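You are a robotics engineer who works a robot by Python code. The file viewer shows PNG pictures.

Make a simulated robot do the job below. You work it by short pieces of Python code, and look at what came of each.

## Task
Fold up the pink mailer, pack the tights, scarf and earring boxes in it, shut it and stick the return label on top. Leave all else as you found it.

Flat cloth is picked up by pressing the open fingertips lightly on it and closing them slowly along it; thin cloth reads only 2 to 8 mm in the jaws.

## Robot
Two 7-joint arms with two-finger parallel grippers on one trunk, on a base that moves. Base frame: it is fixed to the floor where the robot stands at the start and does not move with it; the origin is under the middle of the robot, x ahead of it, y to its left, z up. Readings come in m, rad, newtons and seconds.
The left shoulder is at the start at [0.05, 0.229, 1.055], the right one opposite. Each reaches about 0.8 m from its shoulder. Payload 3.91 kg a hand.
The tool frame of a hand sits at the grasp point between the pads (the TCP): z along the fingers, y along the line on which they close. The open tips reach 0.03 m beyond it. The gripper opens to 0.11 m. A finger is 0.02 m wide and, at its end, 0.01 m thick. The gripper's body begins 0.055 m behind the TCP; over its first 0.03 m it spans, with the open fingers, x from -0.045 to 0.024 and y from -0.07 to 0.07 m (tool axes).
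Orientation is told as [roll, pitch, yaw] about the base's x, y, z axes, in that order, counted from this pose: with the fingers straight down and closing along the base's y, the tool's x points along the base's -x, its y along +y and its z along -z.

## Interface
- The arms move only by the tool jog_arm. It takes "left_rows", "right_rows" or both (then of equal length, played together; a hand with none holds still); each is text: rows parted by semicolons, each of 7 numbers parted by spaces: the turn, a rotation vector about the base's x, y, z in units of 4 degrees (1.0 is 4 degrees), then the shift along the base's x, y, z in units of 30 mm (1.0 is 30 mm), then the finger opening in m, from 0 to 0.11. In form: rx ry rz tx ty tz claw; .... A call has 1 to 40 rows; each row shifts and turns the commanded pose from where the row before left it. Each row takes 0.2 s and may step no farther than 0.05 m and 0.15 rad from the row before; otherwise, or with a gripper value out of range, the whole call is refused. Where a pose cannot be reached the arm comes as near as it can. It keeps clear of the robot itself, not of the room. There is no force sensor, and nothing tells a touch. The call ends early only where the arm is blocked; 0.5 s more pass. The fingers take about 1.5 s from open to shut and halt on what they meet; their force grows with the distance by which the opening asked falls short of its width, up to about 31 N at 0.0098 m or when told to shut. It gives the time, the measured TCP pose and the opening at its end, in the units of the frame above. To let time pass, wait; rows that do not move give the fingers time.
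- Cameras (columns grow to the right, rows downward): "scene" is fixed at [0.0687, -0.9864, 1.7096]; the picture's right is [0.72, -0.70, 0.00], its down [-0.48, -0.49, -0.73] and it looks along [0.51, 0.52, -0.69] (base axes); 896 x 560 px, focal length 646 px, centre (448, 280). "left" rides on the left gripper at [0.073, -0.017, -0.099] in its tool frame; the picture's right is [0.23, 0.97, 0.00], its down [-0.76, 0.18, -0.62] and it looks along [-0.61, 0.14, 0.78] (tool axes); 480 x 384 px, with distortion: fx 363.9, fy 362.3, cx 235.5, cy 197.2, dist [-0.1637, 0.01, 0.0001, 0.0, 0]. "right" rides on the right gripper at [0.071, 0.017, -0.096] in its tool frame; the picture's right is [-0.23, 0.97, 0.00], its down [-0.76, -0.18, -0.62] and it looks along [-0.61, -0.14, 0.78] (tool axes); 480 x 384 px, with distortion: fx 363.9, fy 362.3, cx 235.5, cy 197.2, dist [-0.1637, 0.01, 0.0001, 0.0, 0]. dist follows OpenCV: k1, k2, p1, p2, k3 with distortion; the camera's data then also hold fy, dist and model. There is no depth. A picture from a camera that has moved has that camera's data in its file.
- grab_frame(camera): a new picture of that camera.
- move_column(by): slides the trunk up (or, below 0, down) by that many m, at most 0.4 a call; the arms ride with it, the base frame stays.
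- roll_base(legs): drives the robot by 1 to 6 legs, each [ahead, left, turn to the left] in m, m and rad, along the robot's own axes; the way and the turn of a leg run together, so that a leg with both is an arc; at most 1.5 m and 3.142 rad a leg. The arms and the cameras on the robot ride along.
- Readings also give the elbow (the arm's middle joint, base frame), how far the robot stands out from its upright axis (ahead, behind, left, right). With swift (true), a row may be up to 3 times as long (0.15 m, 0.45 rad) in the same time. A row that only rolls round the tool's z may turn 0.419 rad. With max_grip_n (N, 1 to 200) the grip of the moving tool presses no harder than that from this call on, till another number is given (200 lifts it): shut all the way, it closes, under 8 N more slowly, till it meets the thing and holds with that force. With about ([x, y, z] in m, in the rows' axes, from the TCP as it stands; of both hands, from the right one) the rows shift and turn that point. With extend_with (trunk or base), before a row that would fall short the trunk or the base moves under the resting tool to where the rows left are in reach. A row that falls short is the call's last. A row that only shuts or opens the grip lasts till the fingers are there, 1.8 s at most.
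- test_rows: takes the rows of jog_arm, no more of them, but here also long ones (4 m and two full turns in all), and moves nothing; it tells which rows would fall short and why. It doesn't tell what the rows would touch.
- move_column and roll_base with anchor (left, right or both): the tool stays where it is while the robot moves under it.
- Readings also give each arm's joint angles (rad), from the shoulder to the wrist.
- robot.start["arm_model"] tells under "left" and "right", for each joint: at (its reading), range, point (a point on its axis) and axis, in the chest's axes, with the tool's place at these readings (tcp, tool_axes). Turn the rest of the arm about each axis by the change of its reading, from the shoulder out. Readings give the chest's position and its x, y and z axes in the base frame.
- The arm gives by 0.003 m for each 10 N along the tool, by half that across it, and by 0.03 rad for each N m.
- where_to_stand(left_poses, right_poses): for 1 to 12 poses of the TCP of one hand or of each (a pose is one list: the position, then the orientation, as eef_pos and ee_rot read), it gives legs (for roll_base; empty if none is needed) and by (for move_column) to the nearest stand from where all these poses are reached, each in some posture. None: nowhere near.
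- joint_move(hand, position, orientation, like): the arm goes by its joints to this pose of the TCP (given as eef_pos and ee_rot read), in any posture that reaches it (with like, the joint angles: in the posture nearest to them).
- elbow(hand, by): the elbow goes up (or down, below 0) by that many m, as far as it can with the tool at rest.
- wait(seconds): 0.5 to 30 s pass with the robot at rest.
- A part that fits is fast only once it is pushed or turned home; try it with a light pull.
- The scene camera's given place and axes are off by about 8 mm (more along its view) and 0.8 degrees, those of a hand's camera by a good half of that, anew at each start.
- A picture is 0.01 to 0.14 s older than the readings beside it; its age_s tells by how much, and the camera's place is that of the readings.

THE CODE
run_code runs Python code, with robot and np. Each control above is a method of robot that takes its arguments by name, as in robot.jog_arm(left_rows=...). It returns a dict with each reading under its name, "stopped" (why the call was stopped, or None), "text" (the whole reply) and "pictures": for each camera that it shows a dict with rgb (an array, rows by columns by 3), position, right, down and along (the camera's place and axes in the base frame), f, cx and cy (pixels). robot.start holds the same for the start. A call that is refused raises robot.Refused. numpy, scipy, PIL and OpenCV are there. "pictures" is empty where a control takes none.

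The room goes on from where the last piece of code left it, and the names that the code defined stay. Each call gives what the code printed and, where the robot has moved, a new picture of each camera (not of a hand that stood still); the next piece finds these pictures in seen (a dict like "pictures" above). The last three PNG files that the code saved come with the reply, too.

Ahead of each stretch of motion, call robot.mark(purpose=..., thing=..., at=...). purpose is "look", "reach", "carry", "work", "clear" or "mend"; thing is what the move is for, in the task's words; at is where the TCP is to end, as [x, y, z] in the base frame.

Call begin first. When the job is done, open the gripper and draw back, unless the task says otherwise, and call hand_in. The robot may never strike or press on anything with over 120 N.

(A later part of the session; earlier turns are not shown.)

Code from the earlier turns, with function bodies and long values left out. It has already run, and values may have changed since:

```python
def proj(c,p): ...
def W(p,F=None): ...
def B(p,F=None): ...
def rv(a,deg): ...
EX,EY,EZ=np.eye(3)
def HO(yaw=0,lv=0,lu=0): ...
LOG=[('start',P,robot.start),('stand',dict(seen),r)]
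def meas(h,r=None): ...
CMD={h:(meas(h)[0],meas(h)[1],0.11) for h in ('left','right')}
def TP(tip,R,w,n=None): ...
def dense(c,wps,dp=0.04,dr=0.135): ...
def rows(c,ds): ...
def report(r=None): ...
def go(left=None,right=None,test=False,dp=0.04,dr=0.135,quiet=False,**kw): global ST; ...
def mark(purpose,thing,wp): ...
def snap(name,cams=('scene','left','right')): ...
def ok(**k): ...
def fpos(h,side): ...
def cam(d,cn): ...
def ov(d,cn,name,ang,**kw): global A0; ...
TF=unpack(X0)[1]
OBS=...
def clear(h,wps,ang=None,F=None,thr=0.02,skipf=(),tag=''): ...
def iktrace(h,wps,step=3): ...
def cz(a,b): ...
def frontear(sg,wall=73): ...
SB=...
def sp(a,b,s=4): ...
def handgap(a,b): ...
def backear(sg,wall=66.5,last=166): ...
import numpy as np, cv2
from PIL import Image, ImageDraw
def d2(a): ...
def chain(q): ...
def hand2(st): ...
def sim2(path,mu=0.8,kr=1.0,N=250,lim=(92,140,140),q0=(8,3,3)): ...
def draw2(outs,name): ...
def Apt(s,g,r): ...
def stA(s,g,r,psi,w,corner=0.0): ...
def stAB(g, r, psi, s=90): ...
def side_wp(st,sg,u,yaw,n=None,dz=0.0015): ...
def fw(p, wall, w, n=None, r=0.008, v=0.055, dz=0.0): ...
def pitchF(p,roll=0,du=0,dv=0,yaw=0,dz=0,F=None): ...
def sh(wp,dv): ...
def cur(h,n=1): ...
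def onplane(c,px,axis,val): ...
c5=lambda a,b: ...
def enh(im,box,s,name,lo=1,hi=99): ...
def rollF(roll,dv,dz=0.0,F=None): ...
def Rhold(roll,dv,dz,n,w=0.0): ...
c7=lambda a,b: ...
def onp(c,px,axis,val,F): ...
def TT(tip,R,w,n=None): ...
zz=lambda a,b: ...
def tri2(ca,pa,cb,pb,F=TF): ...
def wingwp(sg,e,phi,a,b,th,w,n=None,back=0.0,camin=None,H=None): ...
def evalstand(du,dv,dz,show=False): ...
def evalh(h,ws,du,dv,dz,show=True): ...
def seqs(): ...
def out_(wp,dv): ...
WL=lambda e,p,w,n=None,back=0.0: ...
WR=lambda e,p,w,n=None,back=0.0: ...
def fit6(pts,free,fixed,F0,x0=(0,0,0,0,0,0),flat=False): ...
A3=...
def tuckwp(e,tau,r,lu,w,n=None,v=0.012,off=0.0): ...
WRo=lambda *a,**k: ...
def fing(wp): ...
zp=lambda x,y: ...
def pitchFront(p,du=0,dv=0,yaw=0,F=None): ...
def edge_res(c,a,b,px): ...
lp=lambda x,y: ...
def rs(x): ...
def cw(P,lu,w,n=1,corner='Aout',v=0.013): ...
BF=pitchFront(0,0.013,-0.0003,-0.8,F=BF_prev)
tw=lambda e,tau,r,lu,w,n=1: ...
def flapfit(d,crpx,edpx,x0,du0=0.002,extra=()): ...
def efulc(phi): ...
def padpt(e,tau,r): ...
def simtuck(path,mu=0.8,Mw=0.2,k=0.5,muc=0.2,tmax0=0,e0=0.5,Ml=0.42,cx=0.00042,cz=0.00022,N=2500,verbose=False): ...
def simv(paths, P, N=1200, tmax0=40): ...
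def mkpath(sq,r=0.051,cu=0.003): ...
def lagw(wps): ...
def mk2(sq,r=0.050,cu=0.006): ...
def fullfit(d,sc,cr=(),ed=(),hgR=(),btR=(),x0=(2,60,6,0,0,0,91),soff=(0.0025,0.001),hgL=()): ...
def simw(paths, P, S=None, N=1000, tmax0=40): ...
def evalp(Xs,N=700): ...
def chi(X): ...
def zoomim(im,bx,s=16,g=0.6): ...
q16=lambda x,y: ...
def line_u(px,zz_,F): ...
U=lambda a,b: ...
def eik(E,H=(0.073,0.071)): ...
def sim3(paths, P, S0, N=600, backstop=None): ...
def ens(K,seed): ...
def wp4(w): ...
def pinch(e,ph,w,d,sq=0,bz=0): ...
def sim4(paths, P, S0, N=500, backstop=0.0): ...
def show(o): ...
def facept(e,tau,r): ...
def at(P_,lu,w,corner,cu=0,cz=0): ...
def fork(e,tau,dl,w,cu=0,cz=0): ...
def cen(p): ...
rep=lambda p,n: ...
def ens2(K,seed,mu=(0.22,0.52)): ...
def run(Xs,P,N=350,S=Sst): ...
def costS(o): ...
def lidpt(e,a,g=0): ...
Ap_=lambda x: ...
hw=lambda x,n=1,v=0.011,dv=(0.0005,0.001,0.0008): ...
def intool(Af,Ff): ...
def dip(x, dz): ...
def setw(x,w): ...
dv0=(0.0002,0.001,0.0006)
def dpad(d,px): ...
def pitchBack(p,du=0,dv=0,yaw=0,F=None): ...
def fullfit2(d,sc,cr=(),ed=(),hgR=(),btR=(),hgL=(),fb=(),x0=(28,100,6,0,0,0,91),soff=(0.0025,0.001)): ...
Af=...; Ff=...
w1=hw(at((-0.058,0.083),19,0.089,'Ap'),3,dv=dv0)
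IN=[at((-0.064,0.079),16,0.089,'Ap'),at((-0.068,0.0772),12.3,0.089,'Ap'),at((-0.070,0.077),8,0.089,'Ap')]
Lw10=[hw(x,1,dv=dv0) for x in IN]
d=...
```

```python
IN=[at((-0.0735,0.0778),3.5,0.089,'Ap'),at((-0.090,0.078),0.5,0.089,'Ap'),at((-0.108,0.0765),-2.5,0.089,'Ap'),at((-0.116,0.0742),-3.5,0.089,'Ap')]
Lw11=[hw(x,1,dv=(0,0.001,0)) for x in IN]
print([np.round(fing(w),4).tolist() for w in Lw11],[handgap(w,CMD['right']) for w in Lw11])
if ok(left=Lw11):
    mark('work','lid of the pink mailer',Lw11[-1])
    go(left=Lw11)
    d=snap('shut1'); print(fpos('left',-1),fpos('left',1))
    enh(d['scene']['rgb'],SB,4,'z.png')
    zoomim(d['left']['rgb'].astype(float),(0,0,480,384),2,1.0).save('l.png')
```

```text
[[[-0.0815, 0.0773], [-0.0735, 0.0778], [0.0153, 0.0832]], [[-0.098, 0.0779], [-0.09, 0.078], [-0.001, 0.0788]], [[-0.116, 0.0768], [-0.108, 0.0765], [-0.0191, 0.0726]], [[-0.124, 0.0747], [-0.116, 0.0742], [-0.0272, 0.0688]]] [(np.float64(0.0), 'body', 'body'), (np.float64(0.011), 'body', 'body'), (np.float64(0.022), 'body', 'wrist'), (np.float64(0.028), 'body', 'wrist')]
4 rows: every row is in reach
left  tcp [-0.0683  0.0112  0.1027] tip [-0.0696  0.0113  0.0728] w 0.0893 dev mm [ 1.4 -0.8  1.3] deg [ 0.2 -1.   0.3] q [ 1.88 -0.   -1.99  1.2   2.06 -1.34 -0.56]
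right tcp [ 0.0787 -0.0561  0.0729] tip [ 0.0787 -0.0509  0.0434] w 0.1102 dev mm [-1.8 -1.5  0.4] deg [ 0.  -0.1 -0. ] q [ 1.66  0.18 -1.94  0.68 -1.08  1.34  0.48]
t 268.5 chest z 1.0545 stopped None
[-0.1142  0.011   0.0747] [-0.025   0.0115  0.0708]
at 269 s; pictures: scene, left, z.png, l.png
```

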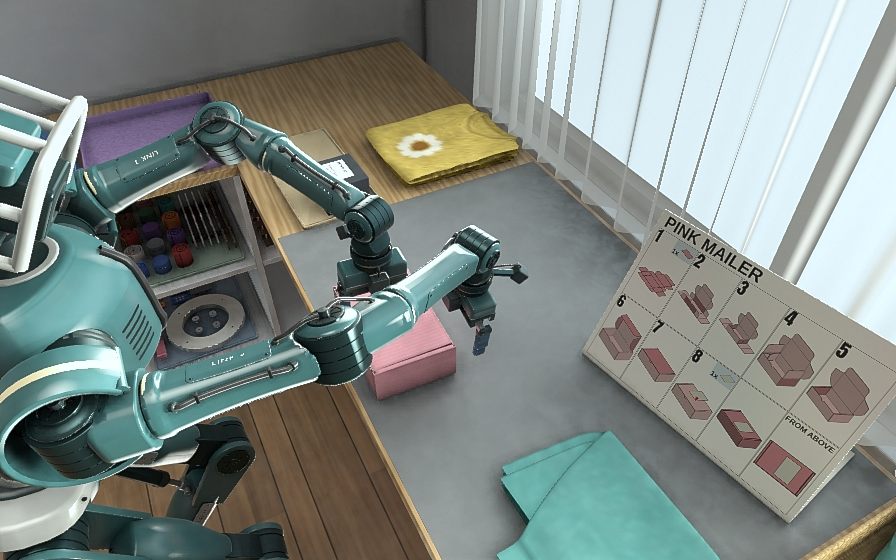

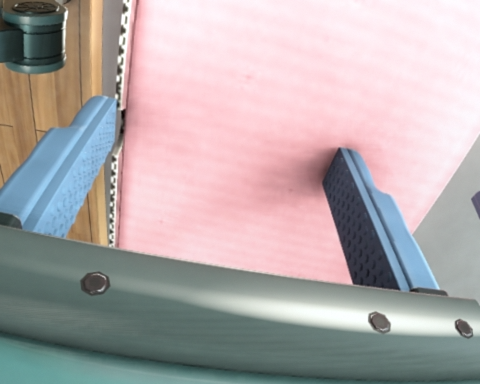

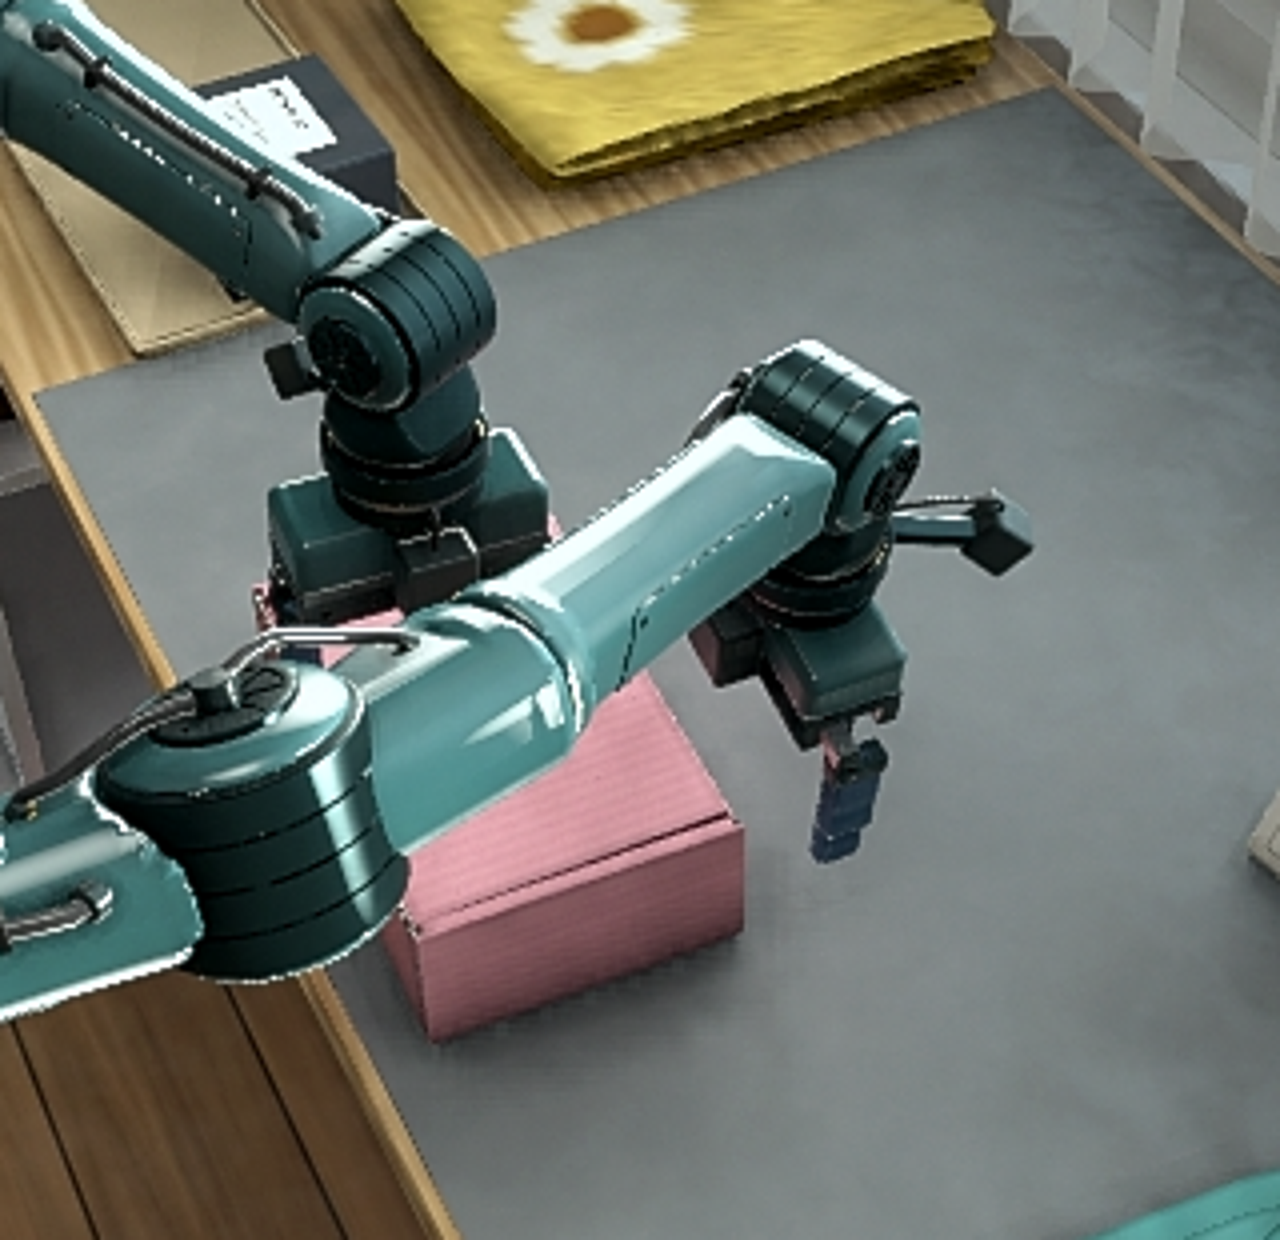

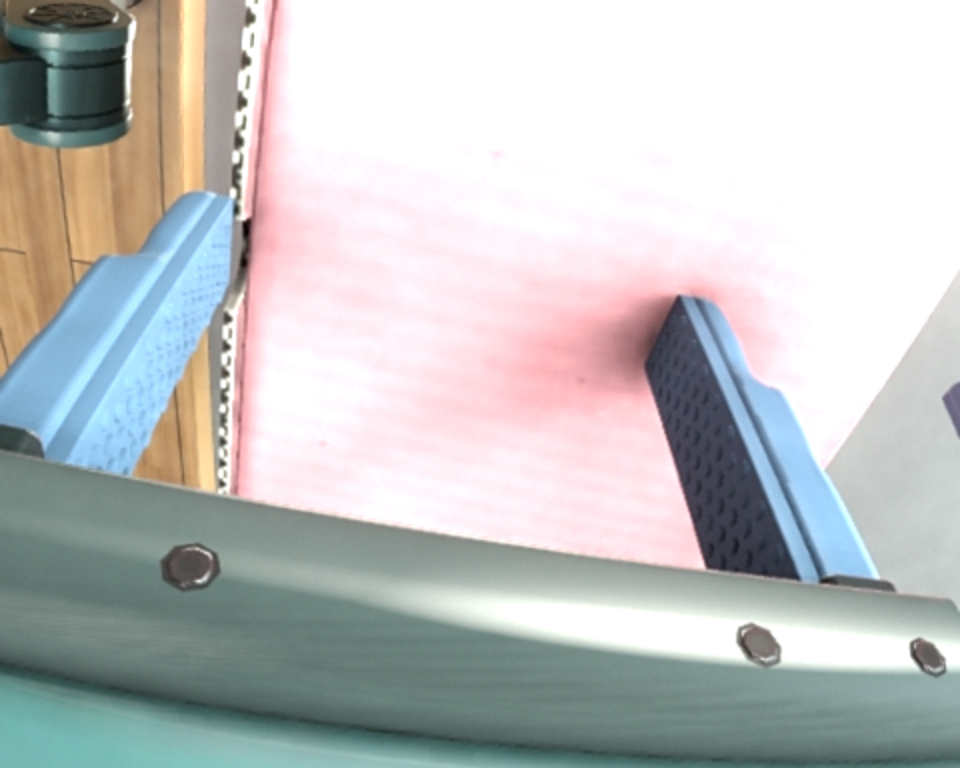

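```python
xf,Ff,Af=fullfit2(d,[('sR',0,(432,1042)),('sR',1,(421,937)),('sR',2,(744,825)),('sR',3,(743,930)),('sL',1,(255,590))],cr=((272,5),(254,200),(238,490)),hgL=((955,275),(830,465)),x0=(0,90,-35,0,0,0,91))
fr=[robot.grab_frame(camera='scene')['pictures']['scene']['rgb'].astype(float) for _ in range(8)]; avS=np.mean(fr,0)
Image.fromarray(avS.astype(np.uint8)).crop((660,350,860,520)).resize((1200,1020),Image.LANCZOS).save('y.png')
# label as seen unobstructed earlier
Image.fromarray(LOG[[i for i,l in enumerate(LOG) if l[0]=='tk6'][0]][1]['scene']['rgb']).crop((285,140,385,225)).resize((1200,1020),Image.LANCZOS).save('z.png')
print('box in TF',B(Ff[0],TF),np.degrees(np.arctan2(*(TF[1].T@Ff[1])[[1,0],0])))
```

```text
{'e': -1.4, 'tau': 90.0, 'du': -41.9, 'dv': 2.0, 'yaw': 0.5, 'pitchback': 0.5, 'Bk': 90.6} res [-0.1  0.1  0.   0.   0.3 -0.2  0.  -0.5  0.1  0.8 -0.2  0.6 -0.1 -0.2 -0.2 -0.3  0.   0. ]
in box: A pad [-0.0729  0.0101  0.0735] r -0.0060 off 0.0020 crease [-0.0707  0.0675] edge [-0.0692  0.0026] B [0.0164 0.01   0.0704] B gap -0.0005
box in TF [-0.0575 -0.1131  0.0006] -2.817158203506193
at 269 s; pictures: y.png, z.png
```

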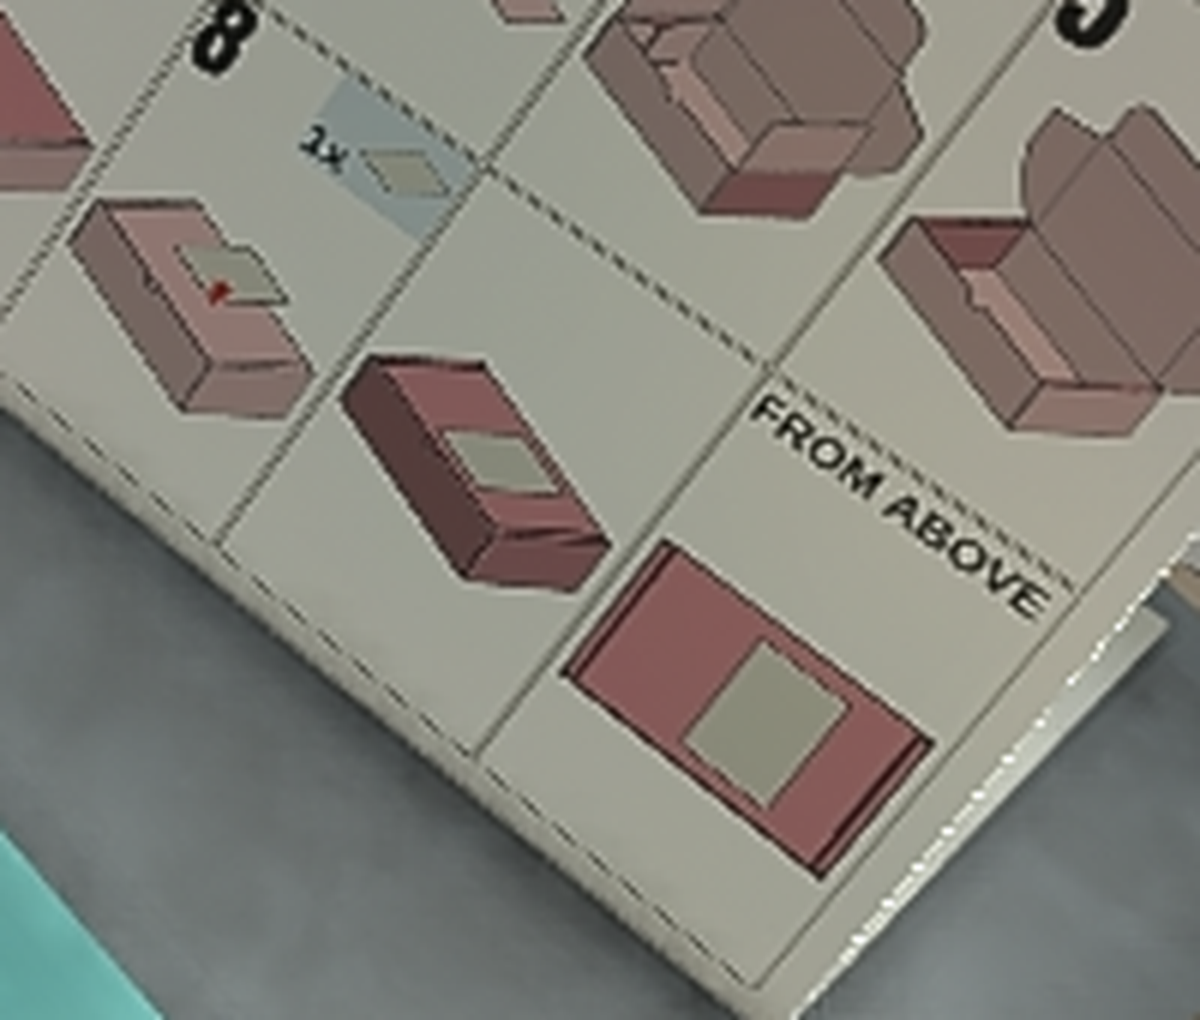

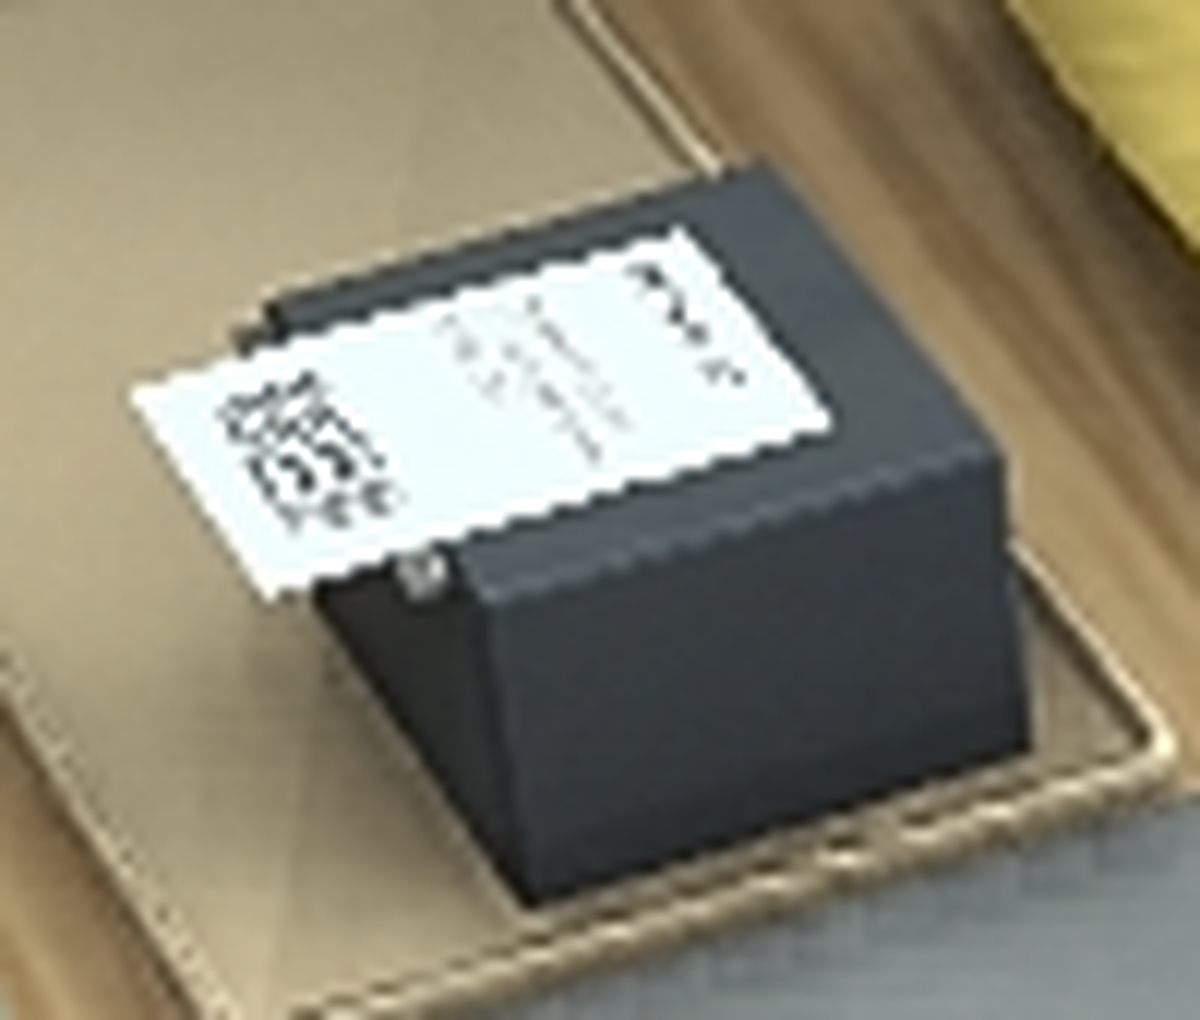

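```python
BF_tk=BF
BF=pitchBack(0,xf[2]/1e3,xf[3]/1e3,xf[4],F=BF_tk)
report()
cS=cam(d,'scene'); q12=lambda x,y:np.array([285+x/12-0.5,140+y/12-0.5])
for zz_ in (0.078,0.082,0.086):
    P_=np.array([onp(cS,q12(*p),2,zz_,TF) for p in ((128,392),(268,603),(835,424),(682,226))]); print(zz_,np.round(P_[:,:2],4).tolist(),np.round(np.linalg.norm(P_-np.roll(P_,1,0),axis=1),4))
print('bar',[np.round(onp(cS,q12(*p),2,0.078,TF),4).tolist() for p in ((425,570),(245,335))],'top front corners',[np.round(onp(cS,q12(*p),2,0.081,TF),4).tolist() for p in ((492,598),(262,302))])
print('bottom corners',[np.round(onp(cS,q12(*p),2,0.003,TF),4).tolist() for p in ((532,908),(1030,752))])
print(list(OBS.keys()))
Rh_=HO(-90,0,90)
Lp=[TP((-0.035,0.03,0.105),HO(-90,0,5),0.07),TT((-0.075,0.05,0.15),HO(-90,0,30),0.05),TT((-0.09,0.22,0.15),HO(-90,0,60),0.04),TT((-0.10,0.345,0.105),HO(-90,0,84),0.036),TT((-0.095,0.367,0.083),Rh_,0.036)]
Lq=[TT((-0.053,0.367,0.082),Rh_,0.036),TT((-0.075,0.367,0.125),HO(-90,0,88),0.036),TT((-0.085,0.12,0.14),HO(-90,0,85),0.036),TP((-0.038,-0.015,0.10),HO(-90,0,80),0.036),TP((-0.038,-0.015,0.088),HO(-90,0,80),0.036),TP((-0.08,-0.015,0.092),HO(-90,0,80),0.036)]
Rw_=[TP((0.125,-0.052,0.095),HO(-180,-10,0),0.08),TP((0.07,-0.03,0.135),HO(-180,-10,5),0.04)]
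iktrace('left',Lp+Lq,4)
print(ok(left=Lp,right=Rw_)); 
t_=robot.test_rows(left_rows=rows(CMD['left'],dense(CMD['left'],Lp+Lq,0.1,0.3))); print(t_['text'])
clear('left',Lp+Lq[:2],dict(A3,lid=90,tuck=90,Bk=90),F=BF,thr=0.025)
```

```text
left  tcp [-0.0264  0.01    0.1027] tip [-0.0277  0.0101  0.0728] w 0.0893 dev mm [ 1.4 -0.8  1.3] deg [ 0.2 -1.   0.3] q [ 1.88 -0.   -1.99  1.2   2.06 -1.34 -0.56]
right tcp [ 0.1201 -0.0585  0.0729] tip [ 0.1201 -0.0533  0.0434] w 0.1102 dev mm [-1.8 -1.5  0.4] deg [ 0.  -0.1 -0. ] q [ 1.66  0.18 -1.94  0.68 -1.08  1.34  0.48]
t 268.5 chest z 1.0545 stopped None
0.078 [[-0.0706, 0.4091], [-0.0688, 0.3287], [0.0471, 0.335], [0.0456, 0.4148]] [0.1163 0.0805 0.1161 0.0798]
0.082 [[-0.0718, 0.403], [-0.0701, 0.3229], [0.0453, 0.3292], [0.0438, 0.4086]] [0.1158 0.0801 0.1156 0.0795]
0.086 [[-0.0731, 0.3969], [-0.0714, 0.3172], [0.0435, 0.3234], [0.042, 0.4025]] [0.1152 0.0797 0.115  0.0791]
bar [[-0.0392, 0.3252, 0.078], [-0.0441, 0.4177, 0.078]] top front corners [[-0.0321, 0.3064, 0.081], [-0.0385, 0.4228, 0.081]]
bottom corners [[-0.0321, 0.3144, 0.003], [0.0732, 0.3167, 0.003]]
['card', 'cloth', 'disp', 'label', 'shirt']
0 err 0.000 marg 0.47 [ 1.89  0.07 -1.91  1.32  1.95 -1.35 -0.48] elbow [-0.19  0.27  0.36]
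4 err 0.000 marg 0.64 [ 1.98  0.5  -1.83  1.87  1.49 -1.31 -0.21] elbow [-0.23  0.4   0.38]
8 err 0.000 marg 0.20 [ 1.87  1.06 -1.81  2.31  0.87 -1.26 -0.18] elbow [-0.34  0.52  0.32]
12 err 0.000 marg 0.14 [ 1.45  1.61 -1.78  2.37 -0.02 -0.76  0.01] elbow [-0.49  0.56  0.27]
16 err 0.000 marg 0.52 [ 1.14  1.56 -1.82  2.   -1.1  -0.78  0.94] elbow [-0.48  0.56  0.26]
20 err 0.000 marg 0.33 [ 1.06  1.61 -1.59  2.18 -0.79 -0.72  0.64] elbow [-0.5   0.56  0.27]
24 err 0.000 marg 0.11 [ 0.99  1.26 -1.48  2.4  -0.46 -1.16  0.16] elbow [-0.4   0.55  0.21]
28 err 0.000 marg 0.17 [ 0.91  0.7  -1.41  2.34 -0.44 -1.55 -0.14] elbow [-0.3   0.45  0.12]
32 err 0.000 marg 0.38 [ 0.76  0.19 -1.35  2.04 -0.58 -1.63 -0.34] elbow [-0.27  0.31  0.05]
36 err 0.000 marg 0.39 [ 0.54  0.05 -1.33  2.03 -0.79 -1.61 -0.47] elbow [-0.32  0.26  0.01]
16 rows: every row is in reach
True
every row is in reach
 left 20 rows; tip-1-label -0.002@18, tip-1-disp 0.008@17, body-table 0.013@16, tip+1-label 0.016@17, tip-1-F 0.017@0, tip-1-lid 0.017@0, tip-1-tuck 0.017@0, fin+1-label 0.017@17, fin-1-label 0.017@17, tip+1-lid 0.018@0, tip+1-disp 0.019@17
at 269 s; pictures: scene
```

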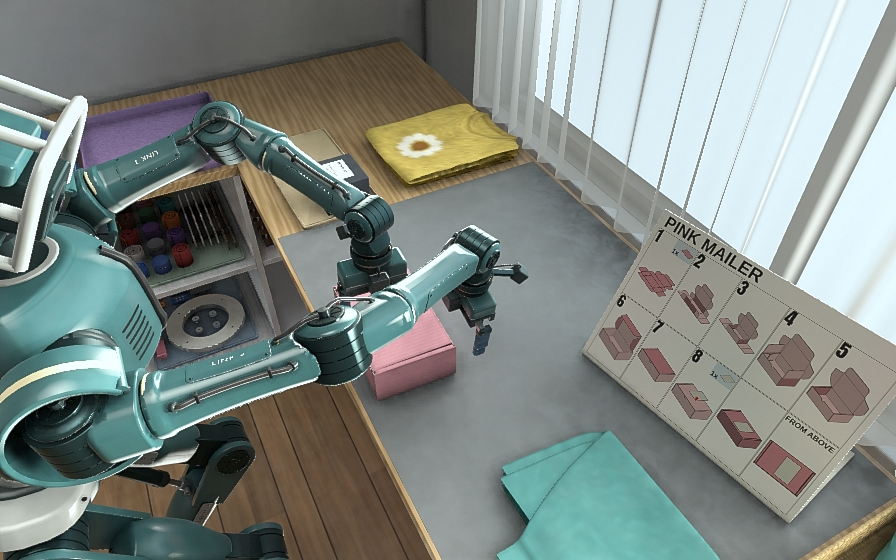

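```python
Rl_=rv(EZ,3)@HO(-90,0,90)
Lp=[TP((-0.031,0.018,0.10),HO(-90,0,2),0.08),TT((-0.078,0.05,0.15),HO(-90,0,30),0.055),TT((-0.09,0.22,0.15),HO(-90,0,60),0.04),TT((-0.098,0.34,0.105),rv(EZ,3)@HO(-90,0,84),0.04),TT((-0.092,0.363,0.084),Rl_,0.04)]
Rw_=[TP((0.122,-0.052,0.09),HO(-180,-10,0),0.08,3),TP((0.075,-0.03,0.135),HO(-180,-10,5),0.04,4)]
if ok(left=Lp,right=Rw_,dp=0.045,dr=0.148):
    mark('reach','return label',Lp[-1])
    go(left=Lp,right=Rw_,dp=0.045,dr=0.148)
    d=snap('lab1')
    enh(d['scene']['rgb'],(230,110,550,420),4,'z.png')
    zoomim(d['left']['rgb'].astype(float)*0.8,(0,0,480,384),2,0.8).save('l.png')
    Image.fromarray(d['right']['rgb']).resize((960,768),Image.BICUBIC).save('r.png')
```

```text
13 rows: every row is in reach
left  tcp [-0.0884  0.4671  0.0877] tip [-0.0586  0.4702  0.0877] w 0.0404 dev mm [-0.7 -3.7  3.7] deg [-0.2  0.1 -0. ] q [ 1.69  1.59 -2.39  2.09 -1.02 -0.86  0.83]
right tcp [ 0.0714 -0.0362  0.1633] tip [ 0.074  -0.0311  0.1339] w 0.0400 dev mm [-1.  -1.  -1.1] deg [-0.2 -0.  -0.1] q [ 1.91  0.33 -1.93  1.14 -1.12  1.31  0.78]
t 272.2 chest z 1.0561 stopped None
at 272 s; pictures: scene, right, left, z.png, l.png, r.png
```

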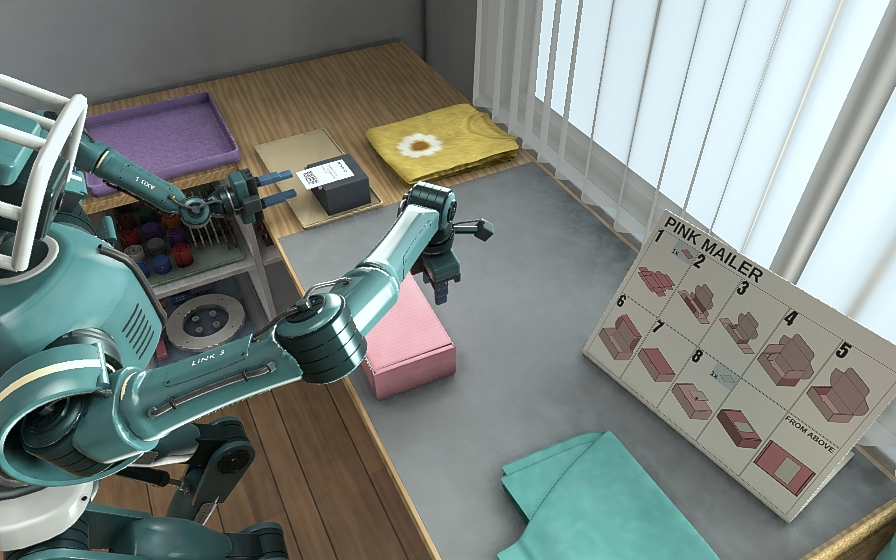

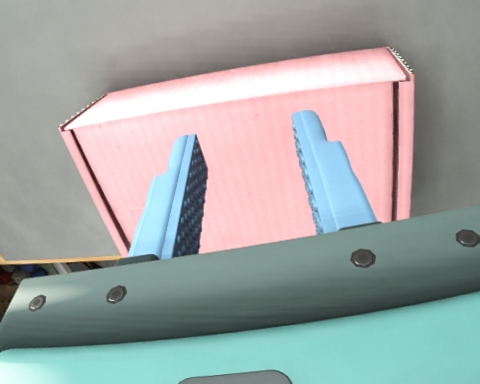

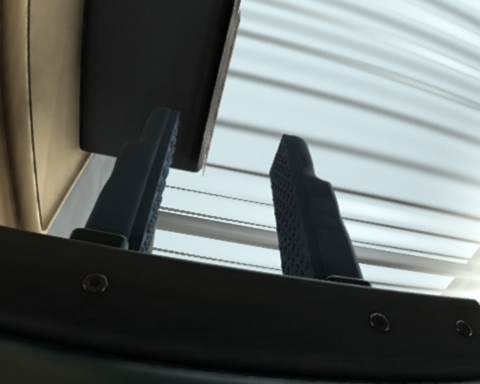

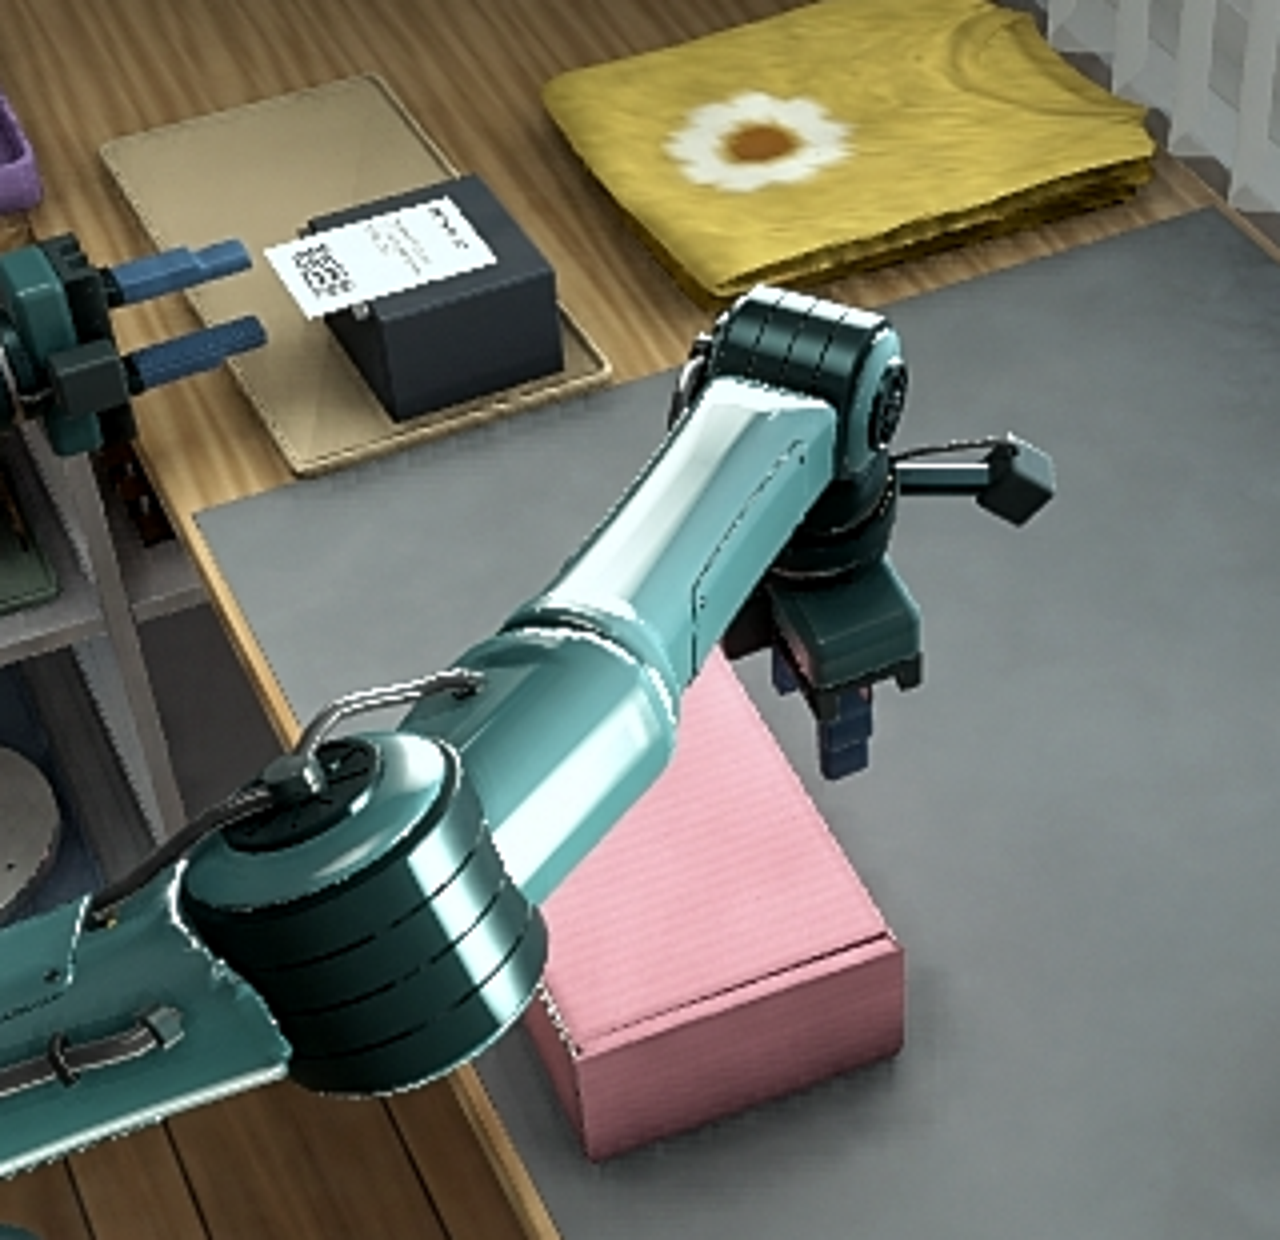

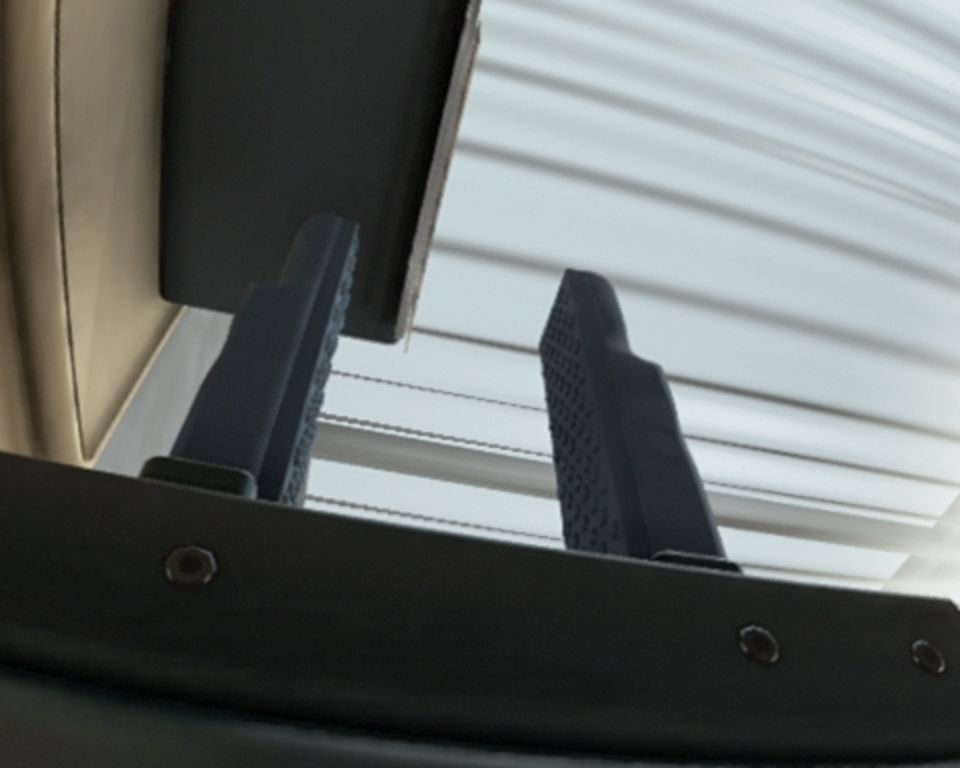

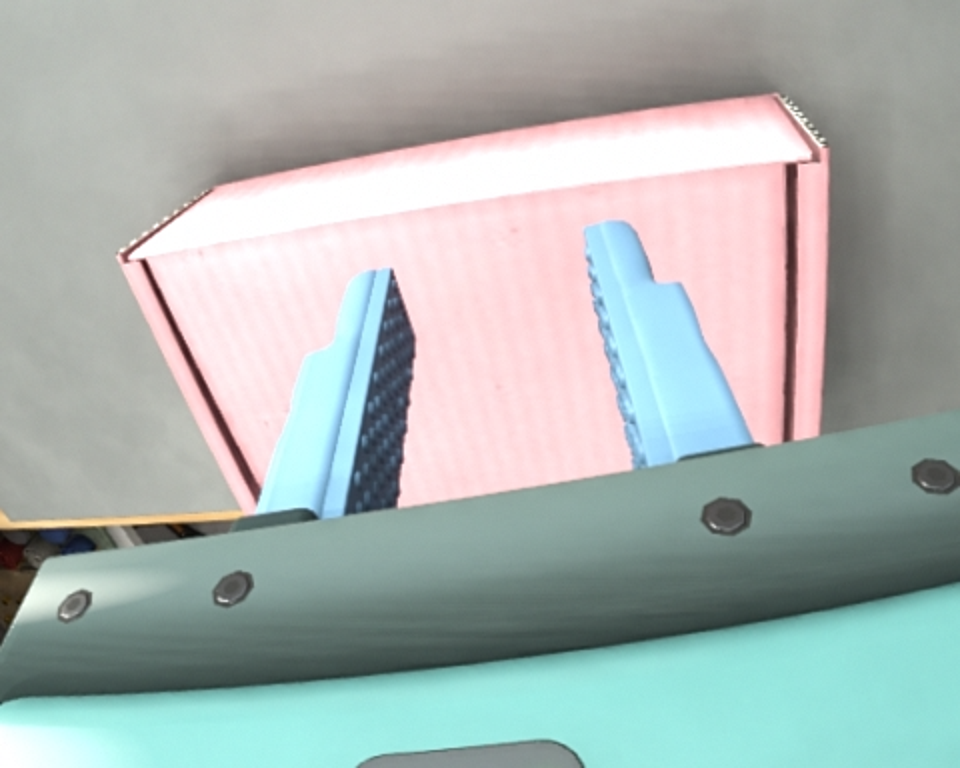

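```python
d=snap('lab2')
print(d.keys())
```

```text
dict_keys(['scene', 'left', 'right'])
at 272 s; pictures: none, as the robot has not moved
```

```python
Image.fromarray(d['left']['rgb']).resize((960,768),Image.BICUBIC).save('l2.png')
cs=cam(d,'scene')
pc=proj(cs,W((-0.02,0.365,0.08),TF)); print(pc)
box=(int(pc[0])-90,int(pc[1])-70,int(pc[0])+70,int(pc[1])+60); print(box)
enh(d['scene']['rgb'],box,6,'s2.png',0,100)
Image.fromarray(d['scene']['rgb']).save('s1.png')
report()
```

```text
[321.9951 175.2045]
(231, 105, 391, 235)
left  tcp [-0.0884  0.4671  0.0877] tip [-0.0586  0.4702  0.0877] w 0.0404 dev mm [-0.7 -3.7  3.7] deg [-0.2  0.1 -0. ] q [ 1.69  1.59 -2.39  2.09 -1.02 -0.86  0.83]
right tcp [ 0.0714 -0.0362  0.1633] tip [ 0.074  -0.0311  0.1339] w 0.0400 dev mm [-1.  -1.  -1.1] deg [-0.2 -0.  -0.1] q [ 1.91  0.33 -1.93  1.14 -1.12  1.31  0.78]
t 272.2 chest z 1.0561 stopped None
at 272 s; pictures: l2.png, s2.png, s1.png
```

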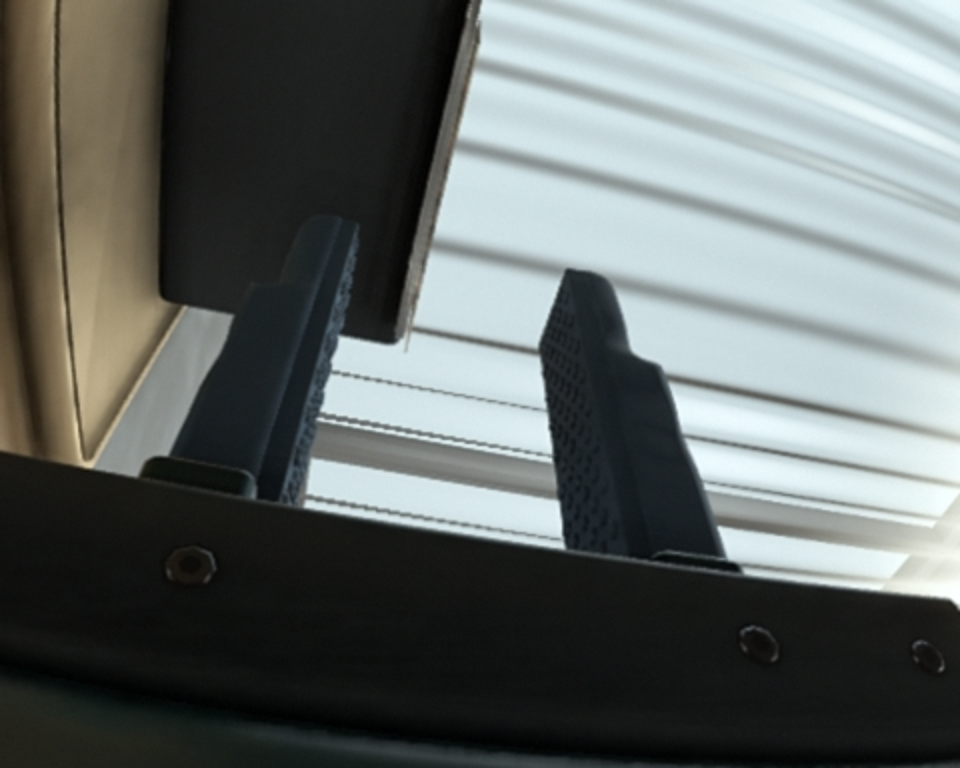

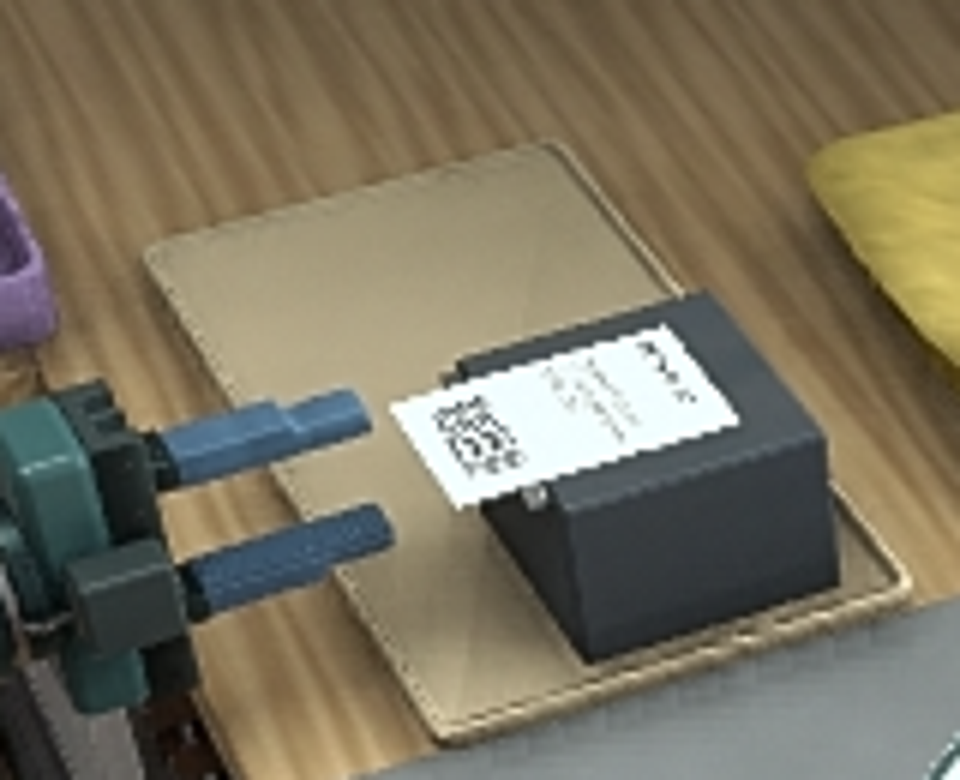

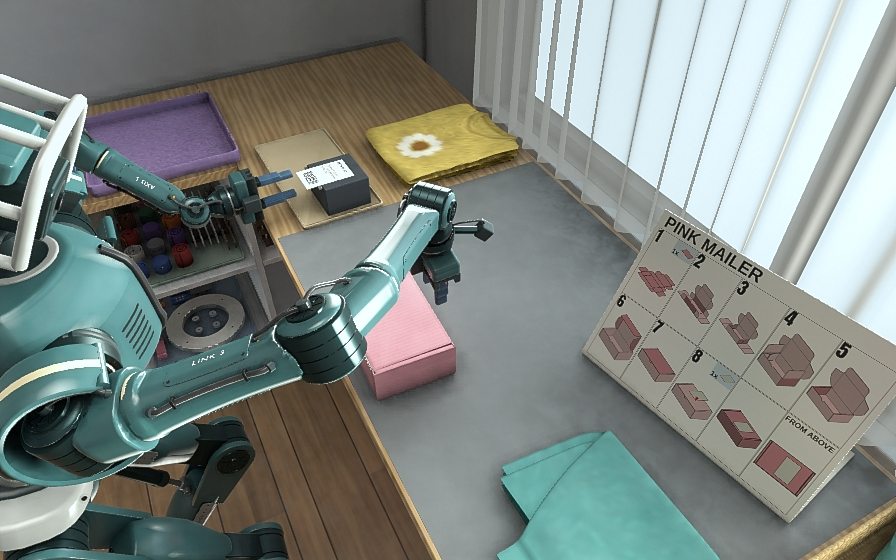

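```python
cl=cam(d,'left')
print('cam',B(cl['position'],TF))
enh(d['left']['rgb'],(170,130,250,200),10,'l3.png',0,100)
enh(d['left']['rgb'],(200,0,280,70),10,'l4.png',0,100)
sp=lambda x,y:np.array([231+x/6-0.5,105+y/6-0.5])
for nm,p in (('FL',(389,407)),('FR',(458,507)),('BR',(740,420)),('BL',(668,325))):
    print(nm,[np.round(onp(cs,sp(*p),2,z,TF),4) for z in (0.074,0.078,0.082)])
print(tri2(cs,sp(389,407),cl,lp(406,350)))
for p in ((406,350),(440,190),(479,20)):
    print(p,[np.round(onp(cl,lp(*p),0,u,TF),4) for u in (-0.075,-0.071,-0.06,-0.042)])
p,R,w=meas('left'); print(B(p+0.03*R[:,2],TF), TF[1].T@R)
for s in (-1,1):
  for x in (-0.01,0.01):
    q=p+0.03*R[:,2]+s*w/2*R[:,1]+x*R[:,0]
    print(s,x,B(q,TF),(np.array(proj(cl,q))+.5)*2,(np.array(proj(cs,q))+.5-[231,105])*6)
```

```text
cam [-0.2263  0.4273  0.0705]
FL [array([-0.0692,  0.4144,  0.074 ]), array([-0.0704,  0.4083,  0.078 ]), array([-0.0717,  0.4021,  0.082 ])]
FR [array([-0.0667,  0.3372,  0.074 ]), array([-0.0679,  0.3315,  0.078 ]), array([-0.0692,  0.3257,  0.082 ])]
BR [array([0.0489, 0.3423, 0.074 ]), array([0.0471, 0.3365, 0.078 ]), array([0.0453, 0.3307, 0.082 ])]
BL [array([0.048, 0.419, 0.074]), array([0.0462, 0.4128, 0.078 ]), array([0.0444, 0.4067, 0.082 ])]
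(array([-0.0854,  0.3501,  0.0941]), np.float64(0.0269))
(406, 350) [array([-0.075 ,  0.3309,  0.0793]), array([-0.071 ,  0.3284,  0.0795]), array([-0.06  ,  0.3214,  0.0801]), array([-0.042 ,  0.3099,  0.0812])]
(440, 190) [array([-0.075 ,  0.3729,  0.0787]), array([-0.071 ,  0.3715,  0.0789]), array([-0.06  ,  0.3675,  0.0795]), array([-0.042 ,  0.3611,  0.0805])]
(479, 20) [array([-0.075 ,  0.409 ,  0.0784]), array([-0.071 ,  0.4085,  0.0786]), array([-0.06  ,  0.4072,  0.0792]), array([-0.042 ,  0.405 ,  0.0802])]
[-0.0929  0.3593  0.0877] [[-0.0518  0.0016  0.9987]
 [ 0.9987  0.0041  0.0518]
 [-0.004   1.     -0.0018]]
-1 -0.01 [-0.0924  0.3493  0.0675] [362.382  312.2397] [384.9598 523.0143]
-1 0.01 [-0.0934  0.3692  0.0674] [377.3539 228.0462] [366.3883 496.8589]
1 -0.01 [-0.0923  0.3494  0.1079] [546.4575 348.0846] [366.9122 433.1407]
1 0.01 [-0.0934  0.3694  0.1078] [575.1233 269.8682] [348.1465 407.2752]
at 272 s; pictures: l3.png, l4.png
```

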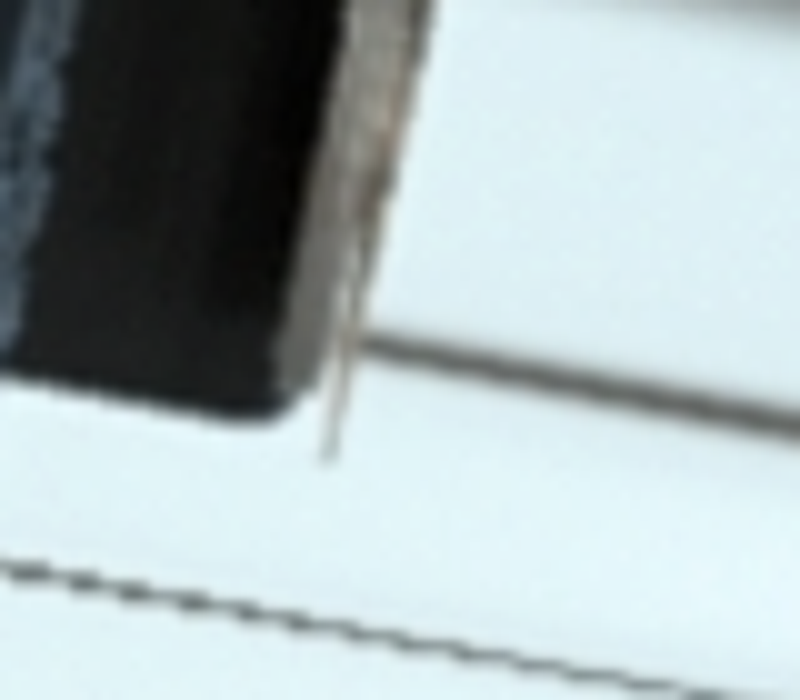

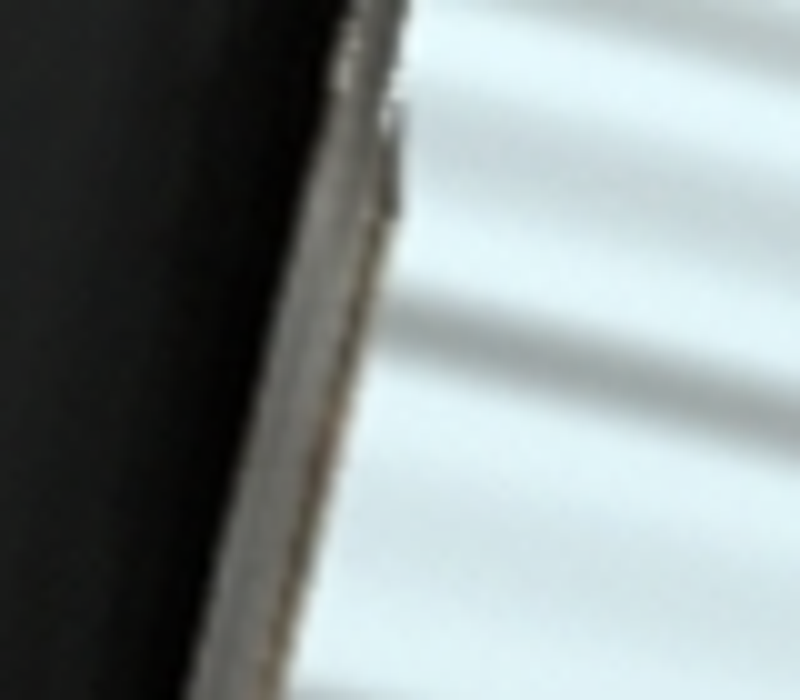

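```python
wl=TT((-0.0515,0.3697,0.0775),Rl_,0.022)
mark('reach','return label',wl)
go(left=[TT((-0.075,0.368,0.079),Rl_,0.032),wl],dp=0.015)
d=snap('lab3')
p,R,w=meas('left'); print(B(p+0.03*R[:,2],TF))
Image.fromarray(d['left']['rgb']).resize((960,768),Image.BICUBIC).save('l2.png')
enh(d['scene']['rgb'],(231,105,391,235),6,'s2.png',0,100)
```

```text
left  tcp [-0.0465  0.4792  0.0793] tip [-0.0167  0.4821  0.0793] w 0.0225 dev mm [ 1.1 -0.3  1.8] deg [-0.3  0.1 -0.2] q [ 1.63  1.46 -2.33  1.94 -0.98 -0.86  0.91]
right tcp [ 0.0714 -0.0361  0.1633] tip [ 0.074  -0.031   0.1339] w 0.0400 dev mm [-1.1 -0.9 -1.1] deg [-0.2 -0.  -0.1] q [ 1.91  0.33 -1.93  1.14 -1.12  1.31  0.78]
t 274.2 chest z 1.0528 stopped None
[-0.0505  0.3692  0.0793]
at 274 s; pictures: scene, left, l2.png, s2.png
```

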